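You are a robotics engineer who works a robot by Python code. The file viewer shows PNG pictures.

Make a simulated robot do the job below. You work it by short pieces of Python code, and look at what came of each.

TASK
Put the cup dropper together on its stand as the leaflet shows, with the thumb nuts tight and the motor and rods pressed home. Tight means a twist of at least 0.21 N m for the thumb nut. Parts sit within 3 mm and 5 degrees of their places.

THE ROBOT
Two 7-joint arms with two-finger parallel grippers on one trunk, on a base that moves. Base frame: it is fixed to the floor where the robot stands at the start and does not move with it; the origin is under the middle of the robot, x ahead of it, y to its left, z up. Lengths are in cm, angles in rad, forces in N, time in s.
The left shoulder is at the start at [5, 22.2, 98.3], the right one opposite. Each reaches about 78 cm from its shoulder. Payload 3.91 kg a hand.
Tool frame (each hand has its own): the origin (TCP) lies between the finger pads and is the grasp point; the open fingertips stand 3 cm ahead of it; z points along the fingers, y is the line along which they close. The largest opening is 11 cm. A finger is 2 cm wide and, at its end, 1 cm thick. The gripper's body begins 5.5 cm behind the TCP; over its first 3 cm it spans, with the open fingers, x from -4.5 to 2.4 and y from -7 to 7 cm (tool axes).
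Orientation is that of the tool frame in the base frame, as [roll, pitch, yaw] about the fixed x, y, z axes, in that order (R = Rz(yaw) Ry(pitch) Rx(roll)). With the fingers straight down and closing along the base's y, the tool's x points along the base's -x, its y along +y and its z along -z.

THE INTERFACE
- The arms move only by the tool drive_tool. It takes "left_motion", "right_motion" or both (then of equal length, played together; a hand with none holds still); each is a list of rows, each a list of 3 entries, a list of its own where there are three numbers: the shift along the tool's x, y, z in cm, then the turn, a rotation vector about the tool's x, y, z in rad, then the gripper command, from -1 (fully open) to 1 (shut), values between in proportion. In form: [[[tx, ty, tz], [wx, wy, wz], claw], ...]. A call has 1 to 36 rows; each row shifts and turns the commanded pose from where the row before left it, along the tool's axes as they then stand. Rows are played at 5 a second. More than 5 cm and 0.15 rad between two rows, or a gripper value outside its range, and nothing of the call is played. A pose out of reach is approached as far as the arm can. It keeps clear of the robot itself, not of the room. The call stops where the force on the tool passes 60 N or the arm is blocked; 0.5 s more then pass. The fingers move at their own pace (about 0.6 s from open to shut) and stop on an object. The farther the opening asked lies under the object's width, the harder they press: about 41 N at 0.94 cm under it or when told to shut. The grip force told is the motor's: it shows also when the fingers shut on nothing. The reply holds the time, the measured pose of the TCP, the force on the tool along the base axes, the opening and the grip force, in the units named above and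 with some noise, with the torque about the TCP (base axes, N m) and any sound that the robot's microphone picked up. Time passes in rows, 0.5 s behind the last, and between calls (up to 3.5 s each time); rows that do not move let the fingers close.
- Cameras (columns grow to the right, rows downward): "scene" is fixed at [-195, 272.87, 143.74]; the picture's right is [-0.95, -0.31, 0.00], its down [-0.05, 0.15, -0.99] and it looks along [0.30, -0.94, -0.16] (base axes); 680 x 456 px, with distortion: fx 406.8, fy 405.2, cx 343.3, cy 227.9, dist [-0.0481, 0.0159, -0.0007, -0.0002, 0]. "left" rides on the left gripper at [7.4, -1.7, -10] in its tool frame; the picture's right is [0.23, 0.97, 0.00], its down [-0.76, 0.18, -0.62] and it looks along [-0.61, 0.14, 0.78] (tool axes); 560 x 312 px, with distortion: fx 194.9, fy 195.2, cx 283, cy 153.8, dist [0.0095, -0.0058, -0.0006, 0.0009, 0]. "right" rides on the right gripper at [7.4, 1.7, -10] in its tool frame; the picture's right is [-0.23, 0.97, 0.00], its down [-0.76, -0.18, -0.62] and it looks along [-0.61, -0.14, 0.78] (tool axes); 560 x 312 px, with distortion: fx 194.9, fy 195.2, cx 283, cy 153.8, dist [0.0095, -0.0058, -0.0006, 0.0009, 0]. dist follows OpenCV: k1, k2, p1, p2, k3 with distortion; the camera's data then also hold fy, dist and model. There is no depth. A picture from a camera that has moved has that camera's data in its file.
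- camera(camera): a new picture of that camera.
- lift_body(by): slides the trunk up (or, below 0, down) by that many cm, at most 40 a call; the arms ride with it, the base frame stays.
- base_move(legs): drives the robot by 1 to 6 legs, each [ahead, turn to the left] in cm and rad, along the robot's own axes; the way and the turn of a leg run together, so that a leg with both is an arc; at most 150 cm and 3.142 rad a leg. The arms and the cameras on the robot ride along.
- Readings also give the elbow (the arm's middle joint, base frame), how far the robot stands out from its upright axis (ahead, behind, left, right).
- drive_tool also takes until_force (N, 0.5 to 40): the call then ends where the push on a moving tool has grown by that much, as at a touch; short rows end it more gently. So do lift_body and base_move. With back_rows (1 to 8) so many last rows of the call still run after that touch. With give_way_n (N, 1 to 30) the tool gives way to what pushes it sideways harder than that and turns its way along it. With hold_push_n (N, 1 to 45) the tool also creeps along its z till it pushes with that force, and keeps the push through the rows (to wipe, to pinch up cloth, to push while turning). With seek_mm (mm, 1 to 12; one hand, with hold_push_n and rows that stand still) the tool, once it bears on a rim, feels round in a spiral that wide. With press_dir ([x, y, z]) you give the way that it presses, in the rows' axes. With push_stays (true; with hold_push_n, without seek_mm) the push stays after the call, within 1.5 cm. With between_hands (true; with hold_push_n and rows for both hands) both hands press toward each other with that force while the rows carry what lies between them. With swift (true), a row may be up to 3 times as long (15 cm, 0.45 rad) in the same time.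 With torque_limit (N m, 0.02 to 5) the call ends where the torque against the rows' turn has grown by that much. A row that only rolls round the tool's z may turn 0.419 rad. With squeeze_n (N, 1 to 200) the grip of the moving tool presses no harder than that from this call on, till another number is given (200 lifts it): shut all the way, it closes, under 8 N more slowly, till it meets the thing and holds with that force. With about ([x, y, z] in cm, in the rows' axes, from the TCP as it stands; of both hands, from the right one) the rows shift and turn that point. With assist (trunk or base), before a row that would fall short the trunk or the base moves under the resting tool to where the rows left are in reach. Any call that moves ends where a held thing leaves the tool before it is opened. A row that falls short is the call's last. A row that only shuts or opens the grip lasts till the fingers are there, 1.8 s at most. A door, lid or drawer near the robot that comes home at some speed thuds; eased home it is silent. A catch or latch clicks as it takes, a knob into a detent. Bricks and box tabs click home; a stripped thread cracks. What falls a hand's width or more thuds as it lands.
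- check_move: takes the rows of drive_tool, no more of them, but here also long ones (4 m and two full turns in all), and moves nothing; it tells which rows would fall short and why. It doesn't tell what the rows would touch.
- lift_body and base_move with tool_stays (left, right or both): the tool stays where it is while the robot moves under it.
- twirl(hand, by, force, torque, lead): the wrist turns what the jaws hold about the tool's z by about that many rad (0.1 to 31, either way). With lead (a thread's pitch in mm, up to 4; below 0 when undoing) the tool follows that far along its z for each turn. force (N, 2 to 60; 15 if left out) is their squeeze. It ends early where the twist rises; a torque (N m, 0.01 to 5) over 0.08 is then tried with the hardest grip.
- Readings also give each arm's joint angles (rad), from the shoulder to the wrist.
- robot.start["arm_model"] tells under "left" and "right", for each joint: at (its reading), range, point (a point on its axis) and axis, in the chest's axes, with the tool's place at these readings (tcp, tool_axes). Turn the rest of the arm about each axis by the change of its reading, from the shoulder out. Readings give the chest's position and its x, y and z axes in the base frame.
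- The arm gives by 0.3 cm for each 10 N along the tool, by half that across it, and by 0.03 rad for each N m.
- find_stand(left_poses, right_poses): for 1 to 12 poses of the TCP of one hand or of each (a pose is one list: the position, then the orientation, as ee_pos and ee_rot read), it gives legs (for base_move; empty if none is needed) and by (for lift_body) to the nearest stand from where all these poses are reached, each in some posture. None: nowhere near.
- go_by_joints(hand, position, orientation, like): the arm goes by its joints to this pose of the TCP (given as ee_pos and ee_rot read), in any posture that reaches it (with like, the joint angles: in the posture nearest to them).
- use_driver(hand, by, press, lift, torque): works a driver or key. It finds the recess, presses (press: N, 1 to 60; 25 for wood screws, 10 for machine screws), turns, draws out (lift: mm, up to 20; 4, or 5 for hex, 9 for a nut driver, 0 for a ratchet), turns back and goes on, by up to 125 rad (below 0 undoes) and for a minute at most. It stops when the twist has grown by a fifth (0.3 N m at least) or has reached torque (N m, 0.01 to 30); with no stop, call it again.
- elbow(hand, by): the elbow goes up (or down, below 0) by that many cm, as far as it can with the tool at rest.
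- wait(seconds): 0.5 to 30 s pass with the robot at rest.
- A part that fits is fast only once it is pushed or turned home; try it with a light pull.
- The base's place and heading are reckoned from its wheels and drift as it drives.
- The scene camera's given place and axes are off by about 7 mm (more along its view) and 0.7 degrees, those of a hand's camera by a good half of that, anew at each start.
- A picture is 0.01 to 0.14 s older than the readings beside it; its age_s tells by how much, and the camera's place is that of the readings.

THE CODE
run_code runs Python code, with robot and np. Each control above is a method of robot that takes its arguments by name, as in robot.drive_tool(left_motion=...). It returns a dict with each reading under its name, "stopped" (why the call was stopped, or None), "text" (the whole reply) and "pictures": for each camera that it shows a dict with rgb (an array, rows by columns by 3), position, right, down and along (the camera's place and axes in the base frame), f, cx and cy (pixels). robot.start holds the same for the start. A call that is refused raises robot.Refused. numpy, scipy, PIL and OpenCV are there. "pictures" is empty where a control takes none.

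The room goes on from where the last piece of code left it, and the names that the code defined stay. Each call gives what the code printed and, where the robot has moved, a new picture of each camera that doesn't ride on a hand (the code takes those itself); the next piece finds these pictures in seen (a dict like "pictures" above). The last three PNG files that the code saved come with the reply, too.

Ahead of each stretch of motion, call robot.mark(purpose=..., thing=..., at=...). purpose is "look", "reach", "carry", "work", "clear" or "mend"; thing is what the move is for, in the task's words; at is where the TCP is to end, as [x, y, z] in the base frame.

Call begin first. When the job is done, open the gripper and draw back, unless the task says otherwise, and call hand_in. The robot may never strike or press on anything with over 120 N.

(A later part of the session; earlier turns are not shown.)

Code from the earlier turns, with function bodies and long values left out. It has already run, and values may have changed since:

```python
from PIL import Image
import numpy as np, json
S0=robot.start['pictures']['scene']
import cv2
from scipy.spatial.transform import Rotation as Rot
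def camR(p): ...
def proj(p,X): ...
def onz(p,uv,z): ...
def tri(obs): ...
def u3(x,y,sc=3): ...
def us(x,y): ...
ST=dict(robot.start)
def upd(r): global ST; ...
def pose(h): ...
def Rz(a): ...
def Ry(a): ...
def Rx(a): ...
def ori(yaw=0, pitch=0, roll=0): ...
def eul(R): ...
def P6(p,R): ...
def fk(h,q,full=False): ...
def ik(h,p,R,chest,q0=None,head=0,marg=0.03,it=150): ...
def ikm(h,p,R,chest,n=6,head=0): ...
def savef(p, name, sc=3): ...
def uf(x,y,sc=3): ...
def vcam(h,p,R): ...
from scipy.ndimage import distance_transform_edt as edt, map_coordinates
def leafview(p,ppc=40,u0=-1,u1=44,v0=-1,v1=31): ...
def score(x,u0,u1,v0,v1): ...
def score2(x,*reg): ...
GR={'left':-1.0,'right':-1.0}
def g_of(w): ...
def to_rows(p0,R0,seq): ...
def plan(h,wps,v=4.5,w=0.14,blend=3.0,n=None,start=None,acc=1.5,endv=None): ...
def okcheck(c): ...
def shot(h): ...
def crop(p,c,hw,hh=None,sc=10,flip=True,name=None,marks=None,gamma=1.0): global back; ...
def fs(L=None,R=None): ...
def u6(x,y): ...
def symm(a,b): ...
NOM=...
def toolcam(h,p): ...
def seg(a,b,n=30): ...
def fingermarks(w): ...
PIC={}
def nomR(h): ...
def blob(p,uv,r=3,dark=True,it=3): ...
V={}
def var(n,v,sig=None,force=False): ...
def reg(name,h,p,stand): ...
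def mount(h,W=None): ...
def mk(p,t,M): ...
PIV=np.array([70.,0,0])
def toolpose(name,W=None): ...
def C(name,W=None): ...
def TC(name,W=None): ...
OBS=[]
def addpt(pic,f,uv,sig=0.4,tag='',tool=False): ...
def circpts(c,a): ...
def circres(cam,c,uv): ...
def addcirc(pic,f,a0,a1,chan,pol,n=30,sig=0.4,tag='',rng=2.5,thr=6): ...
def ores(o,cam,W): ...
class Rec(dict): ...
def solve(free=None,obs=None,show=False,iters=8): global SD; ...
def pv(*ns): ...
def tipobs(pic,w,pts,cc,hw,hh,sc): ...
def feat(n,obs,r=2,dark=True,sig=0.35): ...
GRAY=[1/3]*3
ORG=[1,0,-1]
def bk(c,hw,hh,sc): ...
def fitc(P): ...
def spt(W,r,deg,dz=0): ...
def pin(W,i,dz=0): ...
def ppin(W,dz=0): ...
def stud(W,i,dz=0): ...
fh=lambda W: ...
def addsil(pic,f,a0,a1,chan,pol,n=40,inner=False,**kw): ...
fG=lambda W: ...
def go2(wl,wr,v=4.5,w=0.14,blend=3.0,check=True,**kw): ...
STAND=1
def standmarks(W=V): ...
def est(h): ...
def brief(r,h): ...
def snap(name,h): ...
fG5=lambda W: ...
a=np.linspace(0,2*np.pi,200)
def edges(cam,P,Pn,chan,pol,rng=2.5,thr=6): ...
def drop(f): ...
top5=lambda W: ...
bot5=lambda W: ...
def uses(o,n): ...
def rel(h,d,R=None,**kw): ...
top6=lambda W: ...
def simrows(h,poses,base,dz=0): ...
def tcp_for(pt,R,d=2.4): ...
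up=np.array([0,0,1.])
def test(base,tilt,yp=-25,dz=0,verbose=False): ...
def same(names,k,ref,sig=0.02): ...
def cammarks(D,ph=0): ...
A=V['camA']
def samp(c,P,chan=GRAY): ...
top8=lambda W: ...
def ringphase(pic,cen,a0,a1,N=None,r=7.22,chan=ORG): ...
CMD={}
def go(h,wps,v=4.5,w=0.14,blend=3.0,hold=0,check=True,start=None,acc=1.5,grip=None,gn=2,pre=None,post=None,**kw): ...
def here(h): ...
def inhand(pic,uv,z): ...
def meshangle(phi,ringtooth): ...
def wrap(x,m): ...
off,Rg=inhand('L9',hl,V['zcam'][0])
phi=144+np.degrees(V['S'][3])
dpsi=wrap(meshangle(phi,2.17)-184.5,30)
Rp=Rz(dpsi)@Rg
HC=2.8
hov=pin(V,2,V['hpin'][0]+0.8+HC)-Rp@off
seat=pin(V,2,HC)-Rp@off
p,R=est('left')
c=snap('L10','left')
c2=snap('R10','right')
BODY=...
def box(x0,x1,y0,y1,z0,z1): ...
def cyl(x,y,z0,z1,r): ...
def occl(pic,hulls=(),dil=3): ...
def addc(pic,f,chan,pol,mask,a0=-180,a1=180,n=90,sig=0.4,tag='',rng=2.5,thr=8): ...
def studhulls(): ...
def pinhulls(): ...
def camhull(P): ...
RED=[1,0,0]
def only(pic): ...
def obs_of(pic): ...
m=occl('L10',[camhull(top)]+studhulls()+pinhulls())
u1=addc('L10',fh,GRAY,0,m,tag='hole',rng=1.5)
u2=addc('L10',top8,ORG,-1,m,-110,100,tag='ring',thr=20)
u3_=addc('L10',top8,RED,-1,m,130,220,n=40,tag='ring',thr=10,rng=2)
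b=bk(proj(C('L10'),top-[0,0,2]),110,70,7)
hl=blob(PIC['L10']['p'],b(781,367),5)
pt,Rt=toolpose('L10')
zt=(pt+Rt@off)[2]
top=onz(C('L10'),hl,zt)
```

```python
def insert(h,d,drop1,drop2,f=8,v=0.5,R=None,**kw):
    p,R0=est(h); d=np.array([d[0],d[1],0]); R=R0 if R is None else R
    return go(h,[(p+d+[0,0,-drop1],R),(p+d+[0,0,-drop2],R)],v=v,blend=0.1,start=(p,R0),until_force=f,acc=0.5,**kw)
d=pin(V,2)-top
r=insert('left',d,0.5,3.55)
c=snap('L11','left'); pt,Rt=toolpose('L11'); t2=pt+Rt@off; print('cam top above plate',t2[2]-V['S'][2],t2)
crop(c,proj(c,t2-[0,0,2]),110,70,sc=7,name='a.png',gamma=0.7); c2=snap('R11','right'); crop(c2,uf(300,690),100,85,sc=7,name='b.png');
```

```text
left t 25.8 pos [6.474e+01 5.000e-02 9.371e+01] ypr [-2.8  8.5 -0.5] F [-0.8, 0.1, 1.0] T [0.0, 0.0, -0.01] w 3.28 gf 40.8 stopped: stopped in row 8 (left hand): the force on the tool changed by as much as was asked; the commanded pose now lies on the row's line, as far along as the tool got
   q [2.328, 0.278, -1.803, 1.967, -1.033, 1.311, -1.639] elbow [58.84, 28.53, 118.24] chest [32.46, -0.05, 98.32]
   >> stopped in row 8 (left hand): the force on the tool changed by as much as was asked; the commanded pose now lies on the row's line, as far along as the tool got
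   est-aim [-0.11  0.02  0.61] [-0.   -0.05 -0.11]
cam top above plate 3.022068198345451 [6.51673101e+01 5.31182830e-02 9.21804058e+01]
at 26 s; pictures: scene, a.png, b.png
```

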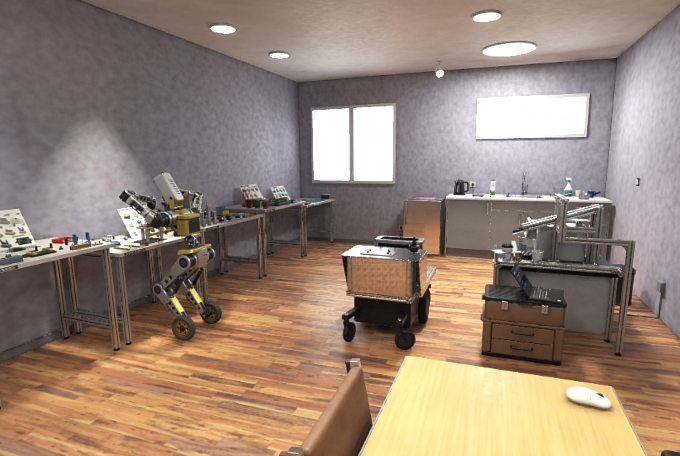

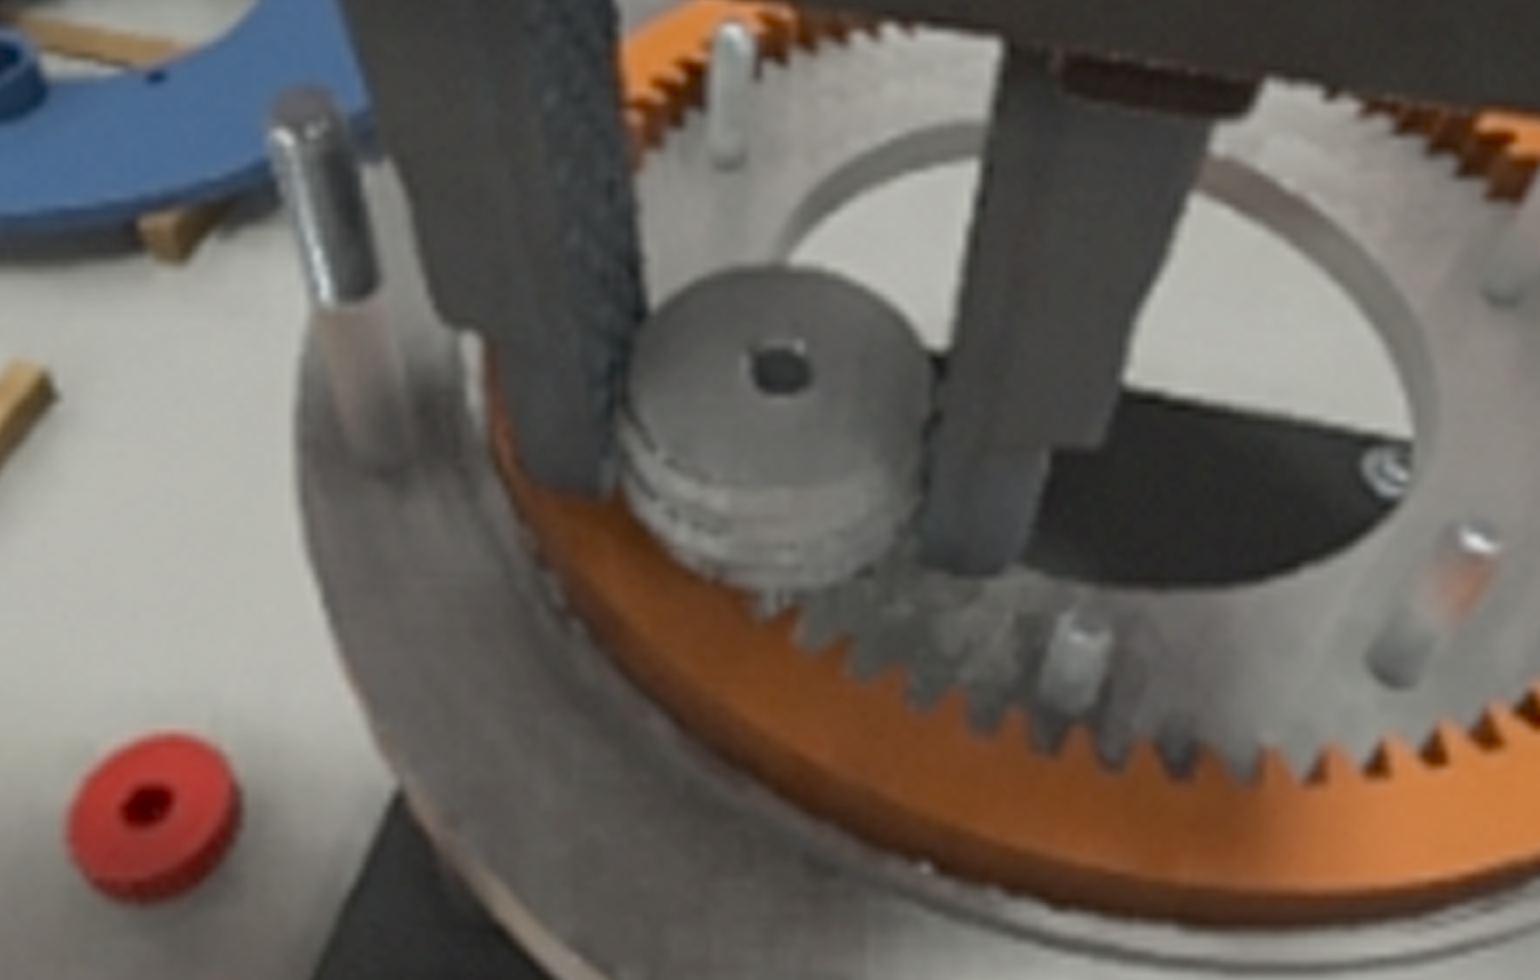

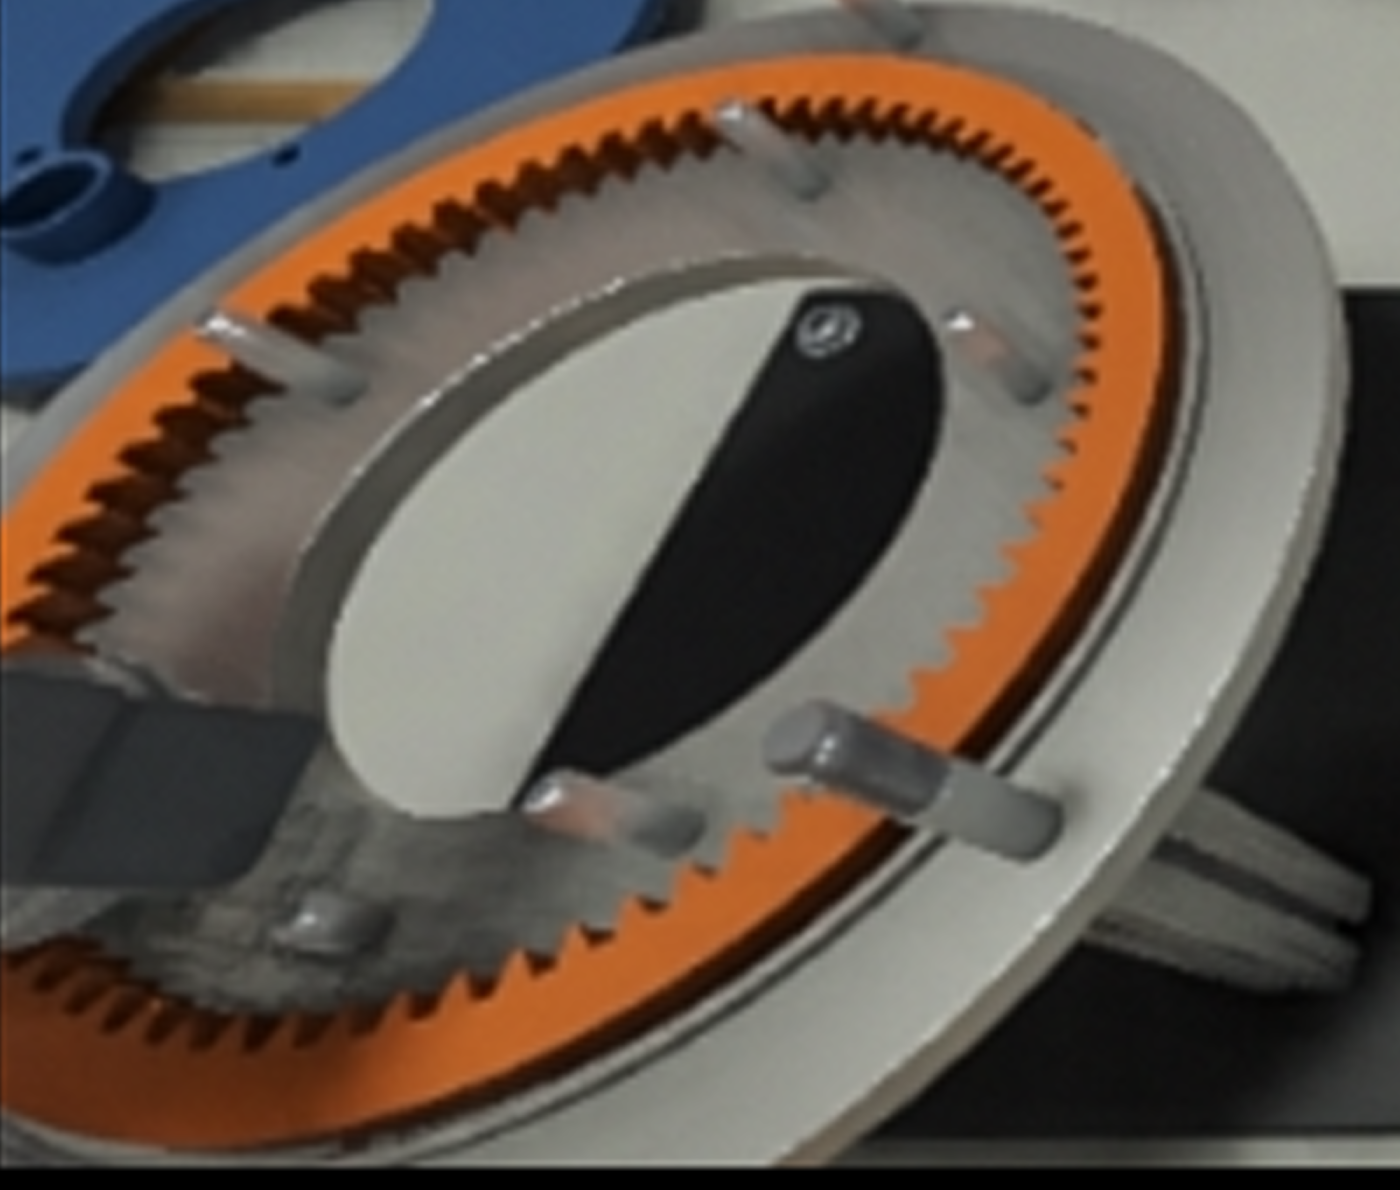

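```python
def test(base,jobs,dz=0):
    out=[]
    for nm,pk,yk,tilt,pl,ypl in jobs:
        Rk=ori(yk,tilt); a_=tcp_for(pk,Rk,3)
        for yy in ypl:
            Rp=ori(yy,tilt); b_=tcp_for(pl,Rp,3)
            poses=[(np.array([88,8,100.]),Rk),(a_+4*up,Rk),(a_,Rk),(a_+4*up,Rk),(np.array([86,4,100.]),ori((yk+yy)/2,tilt)),(b_+6.5*up,Rp),(b_,Rp)]
            c=robot.check_move(left_motion=simrows('left',poses,base,dz))
            out.append('%s@%d'%(nm,yy)+(':ok' if okcheck(c) else ':X '+c['text'][28:120].replace('\n',' ')))
    return out
jobs=[('D',[95.9,-1.1,77.2],-30,0,pin(V,3,1.7),(-30,-60,-75,-90,60,90)),('B',[104.5,8.5,77.2],-20,0,pin(V,1,1.7),(-15,-45)),('C',[112,7.6,77.2],-20,0,pin(V,0,1.7),(-15,-45)),('E',[115.5,-2,77.2],-30,12,pin(V,4,1.7),(-15,-45)),('pinion',[118,14,77.2],-10,10,ppin(V,1.7),(-78,-108,72,102)),('spacer',[108.8,.6,77.2],-30,0,stud(V,0,2),(-30,))]
for base in((44,0,-28),(45,0,-22)):
    print(base); [print('   ',o) for o in test(base,jobs)]
```

```text
(44, 0, -28)
    D@-30:X row 6 (row 6: the arm would meet the robot's body; short by 0.5 cm and 0.0 rad; another post
    D@-60:ok
    D@-75:ok
    D@-90:ok
    D@60:ok
    D@90:ok
    B@-15:ok
    B@-45:ok
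    C@-15:ok
    C@-45:ok
    E@-15:ok
    E@-45:ok
    pinion@-78:X row 6, 7 (row 6: the arm would meet the robot's body; short by 0.9 cm and 0.017 rad; no clea
    pinion@-108:ok
    pinion@72:ok
    pinion@102:ok
    spacer@-30:ok
(45, 0, -22)
    D@-30:X row 6, 7 (row 6: the arm would meet the robot's body; short by 1.5 cm and 0.0 rad; the last 
    D@-60:ok
    D@-75:ok
    D@-90:ok
    D@60:ok
    D@90:ok
    B@-15:ok
    B@-45:ok
    C@-15:ok
    C@-45:ok
    E@-15:ok
    E@-45:ok
    pinion@-78:X row 6, 7 (row 6: the arm would meet the robot's body; short by 2.5 cm and 0.07 rad; no clear
    pinion@-108:ok
    pinion@72:X row 6 (row 6: the arm would meet the robot's body; short by 1.4 cm and 0.052 rad; another po
    pinion@102:ok
    spacer@-30:ok
at 26 s; pictures: scene
```

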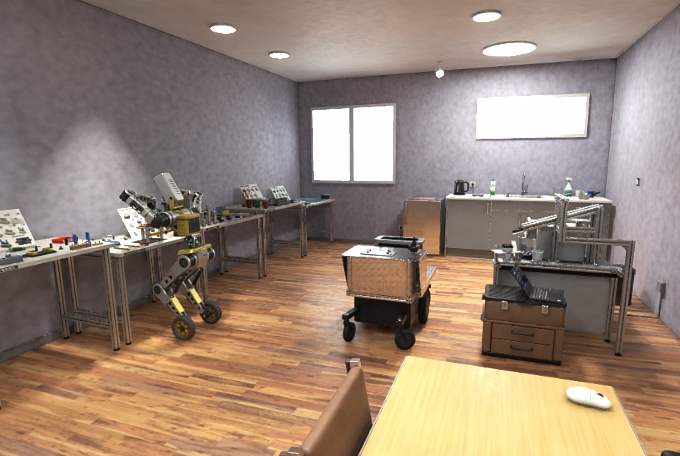

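```python
def release(h,w,wps,**kw):
    o=g_of(w); GR[h]=o
    return go(h,wps,pre=[[[0,0,0],[0,0,0],o]]*2,**kw)
p,R=est('left')
robot.mark(purpose='clear',thing='cam gear',at=[70,18,102])
r=release('left',4.2,[(p+[0,0,6.5],R),([70,18,102],ori(0,0),g_of(5.5))],blend=2)
c=snap('L12','left'); savef(c,'l.png'); c2=snap('R12','right'); 
P2=pin(V,2,2.8); crop(c,proj(c,P2-[0,0,1]),40,30,sc=14,name='a.png',marks=[proj(c,cammarks(P2))],gamma=0.7);
crop(c2,uf(300,690),100,85,sc=7,name='b.png',marks=[proj(c2,cammarks(P2))]);
```

```text
left t 28.9 pos [ 69.98  17.72 101.86] ypr [ 0.2 -0.4 -0.2] F [0.0, 0.4, -0.3] T [0.03, 0.0, 0.02] w 5.47 gf 0.1 stopped: None
   q [2.361, 0.745, -1.817, 1.778, -0.942, 1.756, -2.119] elbow [53.81, 40.99, 114.67] chest [32.47, -0.04, 98.33]
   est-aim [-0.01 -0.29 -0.1 ] [-0.1   0.41  0.23]
at 29 s; pictures: scene, l.png, a.png, b.png
```

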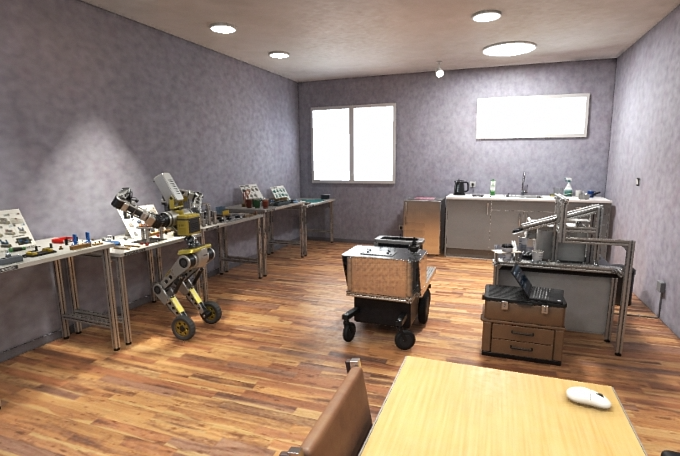

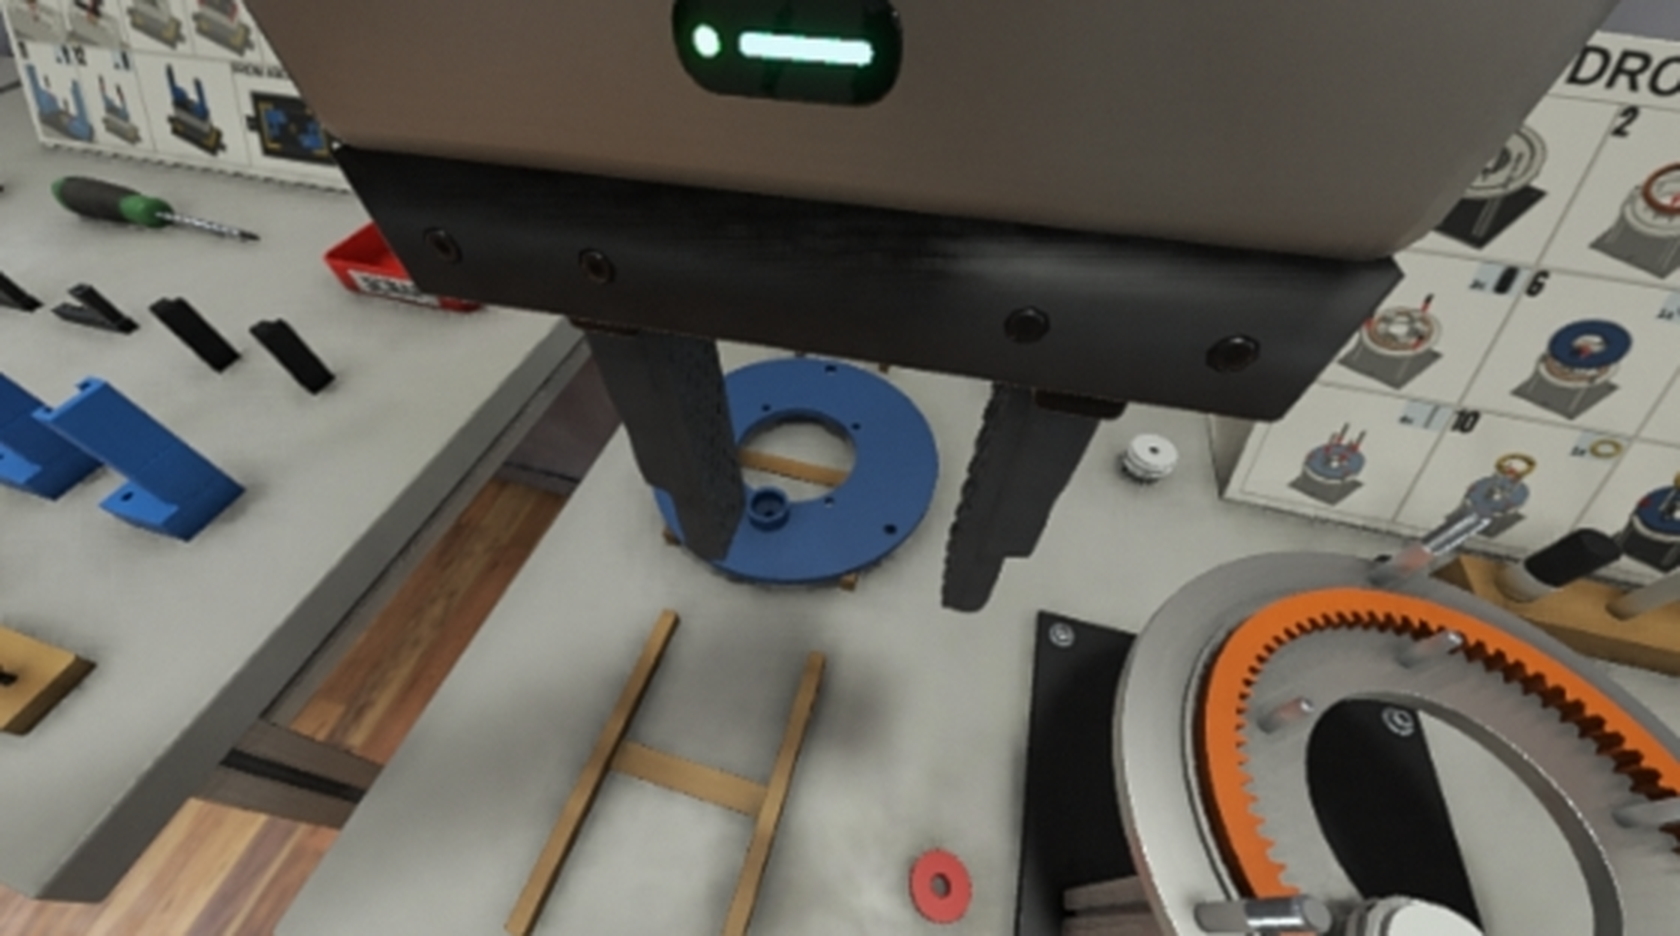

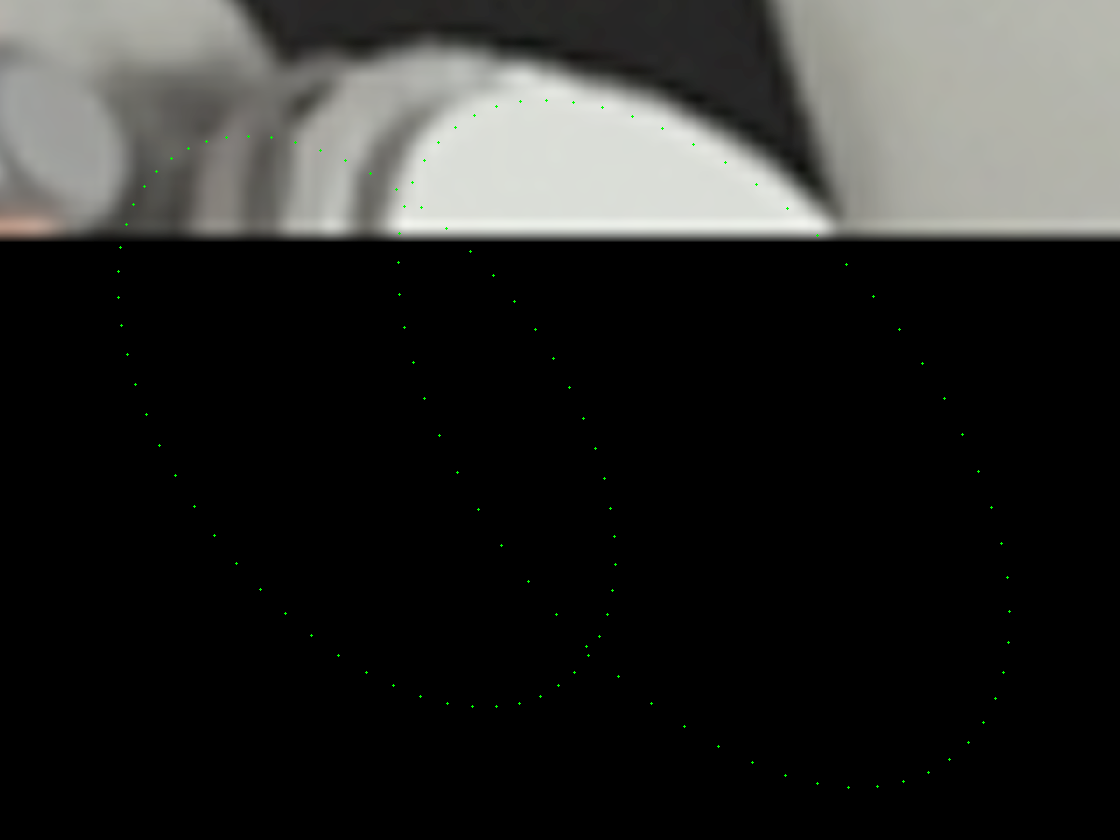

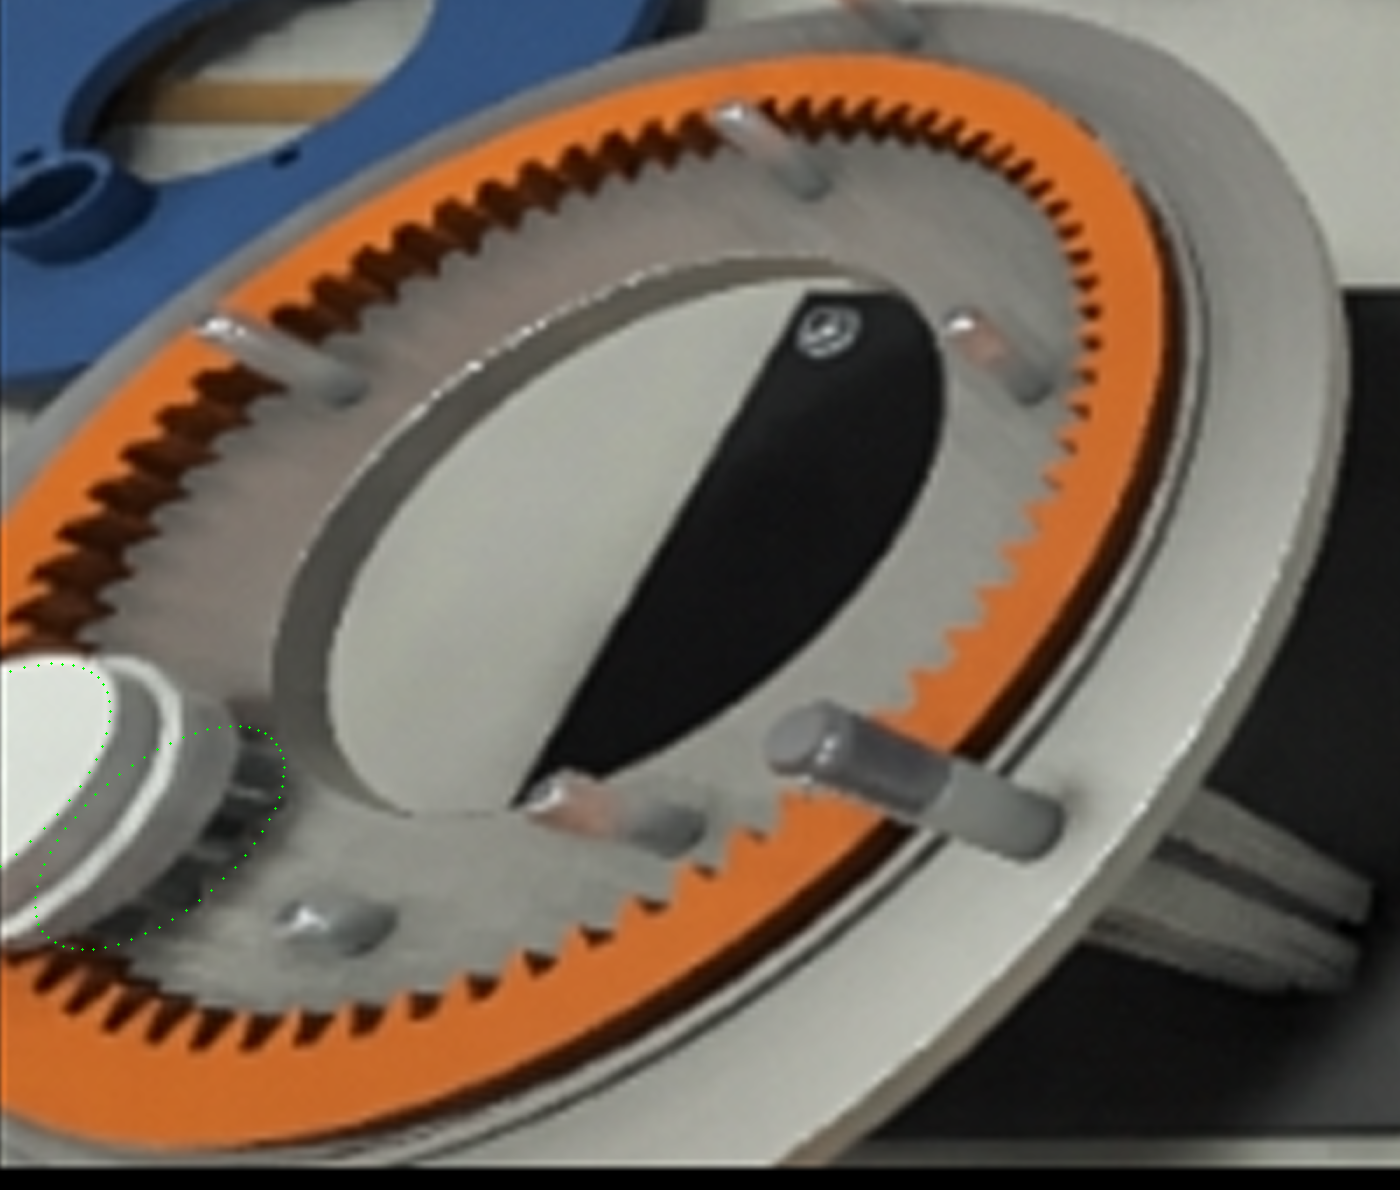

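```python
def est_raw(h):
    p1,R1_=pose(h); pc=shot(h); Rt=camR(pc)@NOM[h]['R'].T; pt=np.array(pc['position'])-Rt@NOM[h]['t']
    pf,Rf=fk(h,ST[h+'_joint angles']); A=np.array(ST['chest axes']).T; U,_,Vt=np.linalg.svd(A@Rf); Rf=U@Vt
    return (p1+pt)/2,Rot.from_matrix([R1_,Rt,Rf]).mean().as_matrix()
def est(h):
    p,R=est_raw(h); s=V['st%d'%STAND]; Rs=Rz(np.degrees(s[2])); return Rs@(p-PIV)+PIV+[s[0],s[1],0],Rs@R
def snap(name,h):
    p=shot(h); reg(name,h,p,STAND); e=PIC[name]; e['ee']=pose(h); e['w']=ST[h+'_gripper_width']; e['q']=ST[h+'_joint angles']; e['chest']=(ST['chest position'],ST['chest axes'])
    e['pt'],e['Rt']=est_raw(h); var('pic_'+name,np.zeros(6),[.05,.05,.05,.0013,.0013,.0013],force=True); return C(name)
def autofeat(pic,names,r=3,dark=True,sig=0.4,maxd=3):
    c=C(pic); m=occl(pic,dil=4)
    for n in names:
        uv=proj(c,V[n])
        if not(6<uv[0]<553 and 6<uv[1]<305) or m[int(uv[1]),int(uv[0])]: continue
        q=blob(c,uv,r,dark,it=5)
        if np.linalg.norm(q-uv)<maxd: addpt(pic,lambda W,n=n:W[n],q,sig,n); print('  ',n,np.round(q-uv,1),end='')
    print()
autofeat('L12',['lh1','lh2','lr1','lr2','lr3','camD'])
m=occl('L12',[camhull(P2)]+studhulls()+pinhulls()); addc('L12',top8,ORG,-1,m,-70,20,n=30,tag='ring',thr=20); addc('L12',fh,GRAY,1,m,10,110,n=30,tag='hole',thr=20)
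solve()
robot.mark(purpose='reach',thing='cam gears at the back of the bench',at=[85,-5,102])
r=upd(robot.base_move(legs=[[7.3,0],[4,-0.56]])); brief(r,'left'); brief(r,'right'); print(r['robot x, y, heading'],r['stands out'])
STAND=2; var('st2',np.zeros(3),[1,1,.03])
c=snap('L13','left'); c2=snap('R13','right')
names=['camB','camC','camD','lh0','lh1','lh2','yh0','yh1','yh2','yh3']
def savem(c,name,P,sc=3):
    im=cv2.resize(np.ascontiguousarray(c['rgb'][::-1,::-1]),None,fx=sc,fy=sc,interpolation=cv2.INTER_LANCZOS4)
    for q in proj(c,P):
        if q[0]>-5000: cv2.circle(im,(int(round((559-q[0]+.5)*sc-.5)),int(round((311-q[1]+.5)*sc-.5))),2,(0,255,0),-1)
    Image.fromarray(im).save(name)
savem(c,'l.png',np.array([V[n] for n in names])); savem(c2,'r.png',np.array([V[n] for n in names]))
```

```text
lh1 [-0.4 -0.2]   lr1 [-0.1  0.1]   lr2 [-0.2 -0.2]   camD [ 0.1 -0.2]
left t 33.9 pos [ 81.73   8.59 101.89] ypr [-12.9  -0.4   0. ] F [-0.2, 0.3, -0.1] T [-0.01, 0.02, 0.0] w 5.47 gf 0.1 stopped: stopped in leg 2: the robot was blocked (the scanner: something stands in the base's way); the commanded pose is now the measured one
   q [2.361, 0.744, -1.817, 1.78, -0.944, 1.756, -2.115] elbow [71.68, 34.96, 114.39] chest [41.18, -0.25, 98.42]
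   >> stops so far: 1
   >> stopped in leg 2: the robot was blocked (the scanner: something stands in the base's way); the commanded pose is now the measured one
right t 33.9 pos [ 70.29 -32.44 100.92] ypr [-2.8  0.2 -0.3] F [-0.3, 0.1, 0.0] T [0.01, 0.0, 0.01] w 3.61 gf 0.2 stopped: stopped in leg 2: the robot was blocked (the scanner: something stands in the base's way); the commanded pose is now the measured one
   q [2.374, 0.984, -1.806, 1.897, -1.016, 1.845, -2.379] elbow [48.09, -48.73, 111.03] chest [41.18, -0.25, 98.42]
   >> stops so far: 1
   >> stopped in leg 2: the robot was blocked (the scanner: something stands in the base's way); the commanded pose is now the measured one
[40.9, -0.2, -0.231] [42.4, 29.3, 47.6, 52.6]
at 34 s; pictures: scene, l.png, r.png
```

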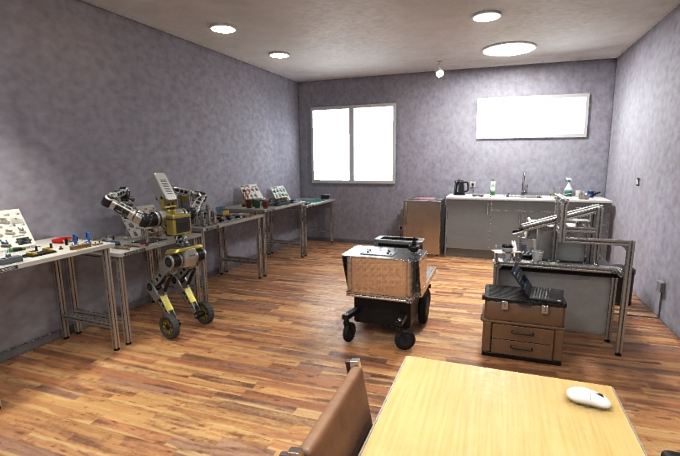

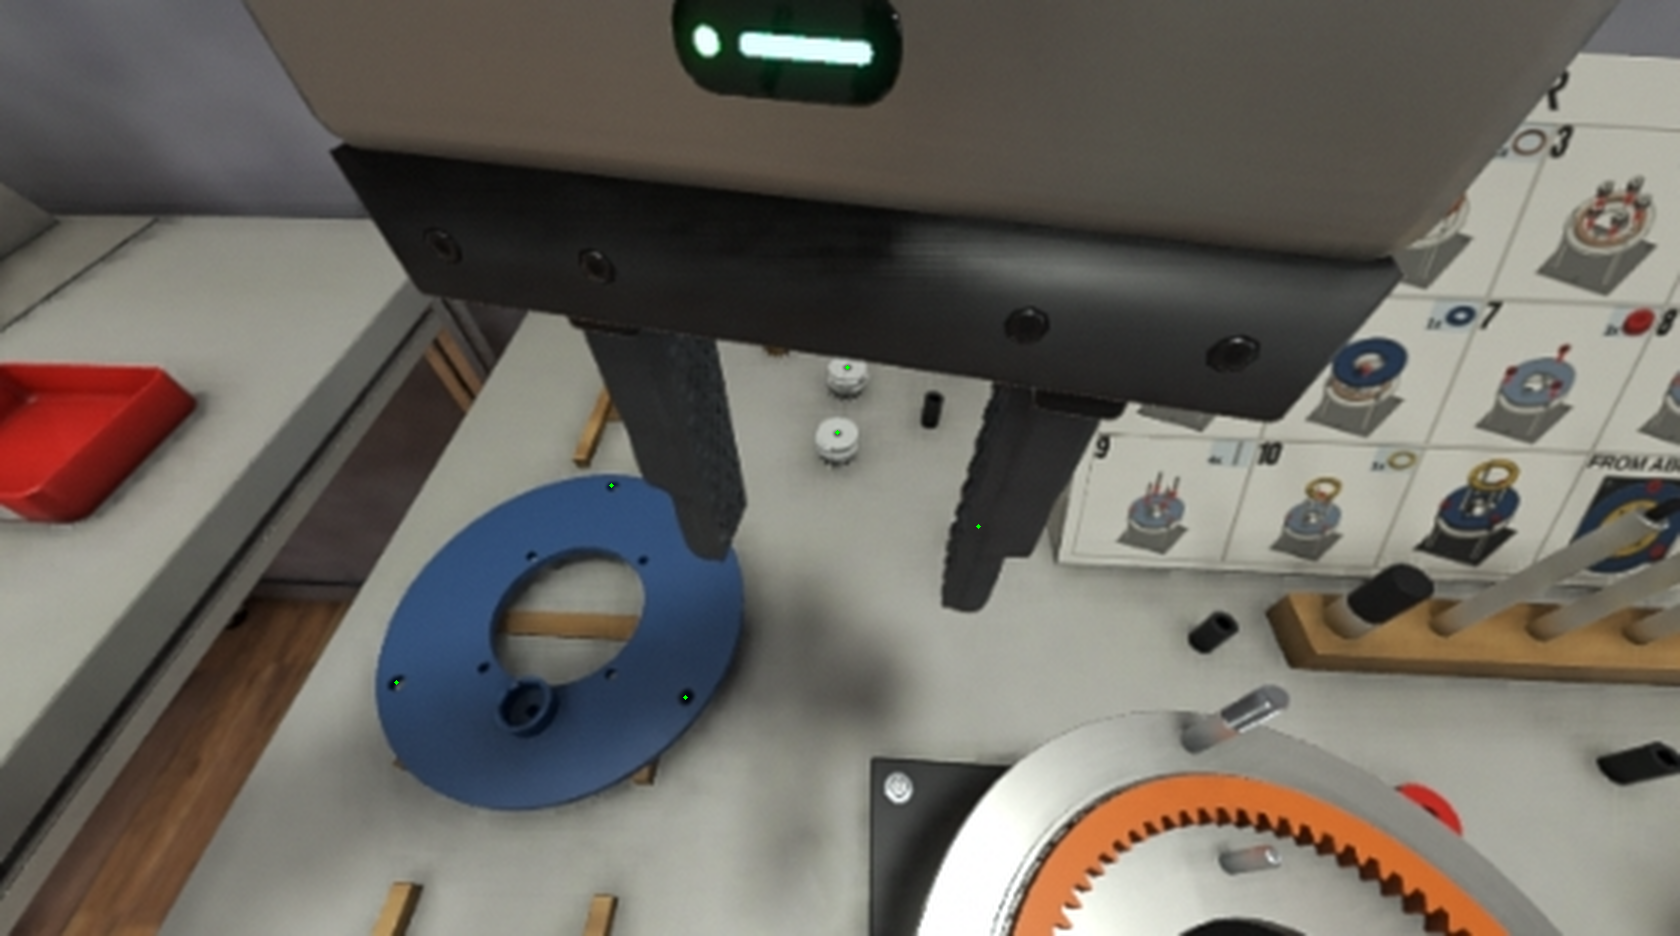

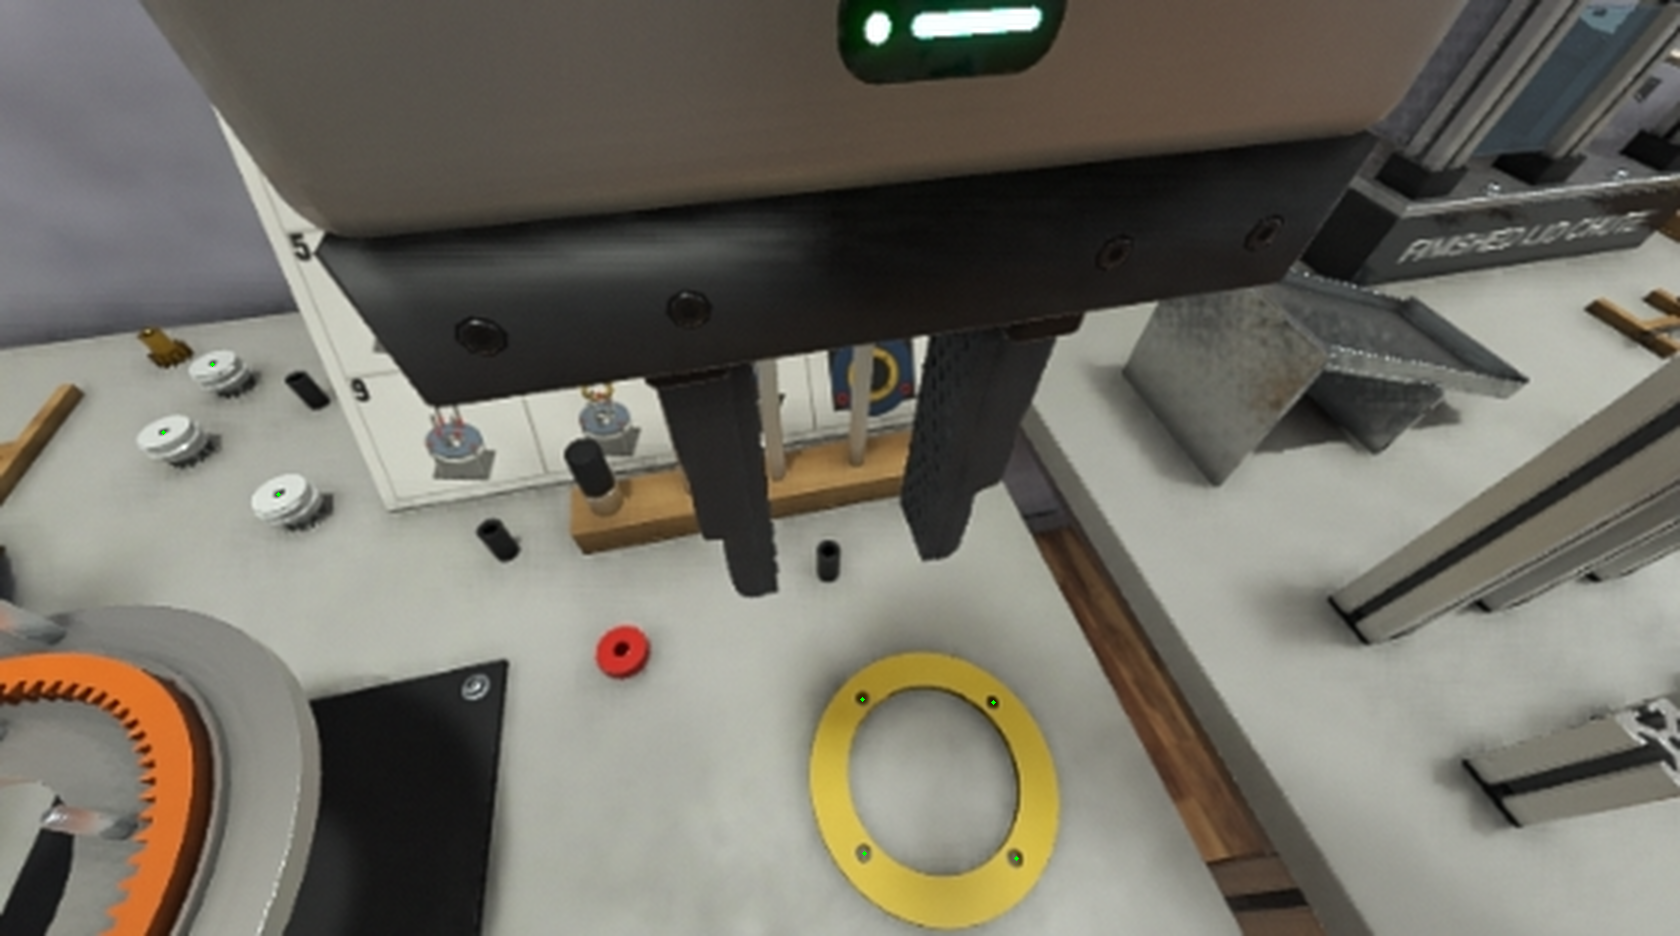

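```python
autofeat('L13',['camB','camC','lh0','lh1','lh2','lr0','lr1','lr2','lr3']); autofeat('R13',['camB','camC','camD','yh0','yh1','yh2','yh3'])
feat('pc2',[('L13',uf(872,759))],r=0)
for pic in('L13','R13'):
    m=occl(pic,studhulls()+pinhulls()); addc(pic,top8,ORG,-1,m,-60,20,n=30,tag='ring',thr=20)
feat('sp1',[('L13',uf(933,397)),('R13',uf(297,378)),('R2',uf(548,826))],r=0); feat('sp2',[('L13',uf(1224,624)),('R13',uf(490,527)),('R1',uf(787,500))],r=0); feat('sp3',[('R13',uf(829,549)),('R3',uf(979,520)),('R1',uf(1020,523)),('L1',uf(1604,792))],r=0)
feat('pinion',[('R13',uf(149,331)),('R2',uf(427,722))],r=0); feat('nutC',[('R13',uf(621,649)),('R1',uf(888,579))],r=3)
solve(show=0.9); pv('st2','camB','camC','camD','sp1','sp2','sp3','pinion','nutC','S')
print('E',onz(C('L1'),uf(1077,403),75.8))
for tilt in(10,15,20,25,30,35):
    Lp=[P6(tcp_for([118,14,77.2],ori(-10,tilt),3),ori(-10,tilt)),P6(tcp_for([116.5,-2,77.2],ori(-25,tilt),3),ori(-25,tilt))]
    print(tilt,fs(Lp))
Image.fromarray(seen['scene']['rgb']).crop((100,160,260,350)).resize((960,1140),Image.LANCZOS).save('s.png')
```

```text
camB [-0.1 -0.4]   lh0 [0.5 0.1]   lh1 [-0.2  0.2]   lr0 [-0.  -0.1]   lr1 [0.3 0.1]   lr2 [-0.2 -0. ]   lr3 [-0.1  0.1]
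   camB [0.  0.2]   camC [-0.2  0.4]   camD [-0.3  0.3]   yh0 [0.4 0.4]   yh1 [-0.   0.3]   yh2 [0.2 0.3]   yh3 [0.2 0.2]
   R0 yh2 2 rms 0.92 [-0.8  1. ]
   L6 pinbase4 2 rms 0.94 [ 0.8 -1. ]
   R3 studbase2 2 rms 1.02 [-0.8 -1.2]
st2 [-0.0136  0.016   0.0002] +- [0.0483 0.0529 0.0012]
camB [104.42   8.46  78.52] +- [0.09 0.06 0.08]
camC [111.93   7.6   78.52] +- [0.12 0.08 0.08]
camD [95.85 -1.11 78.52] +- [0.07 0.05 0.08]
sp1 [108.38   0.68  78.49] +- [0.21 0.14 0.22]
sp2 [ 88.91 -14.9   78.55] +- [0.13 0.09 0.17]
sp3 [ 81.41 -35.59  78.37] +- [0.14 0.14 0.21]
pinion [117.87  14.03  78.64] +- [0.75 0.67 0.59]
nutC [ 79.   -22.13  77.27] +- [0.14 0.07 0.26]
S [ 6.989e+01 -3.790e+00  8.917e+01 -5.000e-02] +- [0.04 0.03 0.06 0.  ]
E [114.80053717  -2.16478531  75.8       ]
10 None
15 None
20 ([[-7.5, 0.0], [0.0, -1.047]], 0.0, array([ 33.6,   1.5, -73.2]))
25 ([[-7.5, 0.0], [0.0, -1.047]], 0.0, array([ 33.6,   1.5, -73.2]))
30 ([[-7.5, 0.0], [0.0, -1.047]], 0.0, array([ 33.6,   1.5, -73.2]))
35 ([[-7.5, 0.0], [0.0, -1.047]], 0.0, array([ 33.6,   1.5, -73.2]))
at 34 s; pictures: scene, s.png
```

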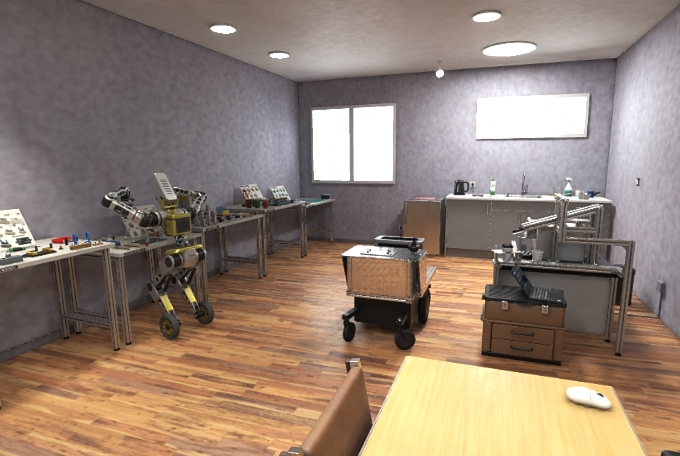

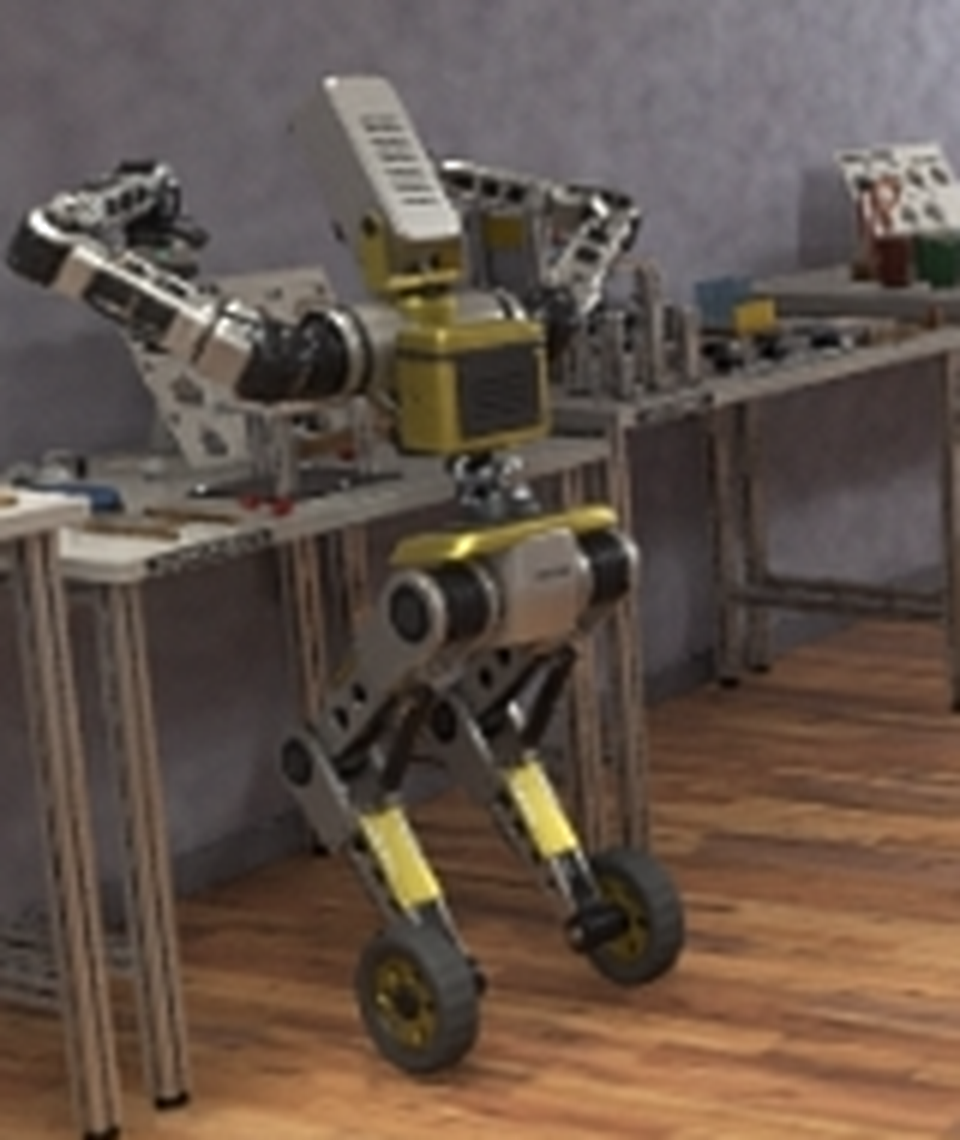

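```python
crop(C('L8'),uf(1330,450),70,80,sc=6,name='a.png',gamma=0.7); crop(C('L10'),uf(200,120),70,40,sc=9,name='b.png',gamma=0.7); crop(C('L3'),uf(1560,200),45,50,sc=9,name='c.png',gamma=0.7)
print(onz(C('L8'),np.array([uf(1320,655),uf(1190,415),uf(1320,385),uf(1380,460)]),75.75))
print(onz(C('L3'),np.array([uf(1523,165),uf(1678,320),uf(1665,185)]),75.75))
print('top left',tri([(C('R2'),uf(601,475)),(S0,us(328,168))]), 'top right',tri([(C('R2'),uf(1484,436)),(C('L0'),u3(14,833))]))
print('bottom left',onz(C('L13'),uf(1059,563),75.75),onz(C('R13'),uf(387,509),75.75))
```

```text
[[ 94.71944749  -7.08606534  75.75      ]
 [108.5343543   -7.87967358  75.75      ]
 [112.0986567  -16.53223842  75.75      ]
 [105.75544325 -15.97365005  75.75      ]]
[[113.86300927  -8.08411274  75.75      ]
 [ 95.01922691  -7.42006754  75.75      ]
 [113.27411239 -17.08609578  75.75      ]]
top left (array([109.7676505 ,  -7.28028992, 102.33960302]), [[0.5, 1.5], [0.1, 0.2]]) top right (array([106.36231934, -48.23921246, 102.66159873]), [[-0.1, 0.1], [0.1, -0.1]])
bottom left [94.61361506 -7.15459674 75.75      ] [94.98063044 -6.43687996 75.75      ]
at 34 s; pictures: a.png, b.png, c.png
```

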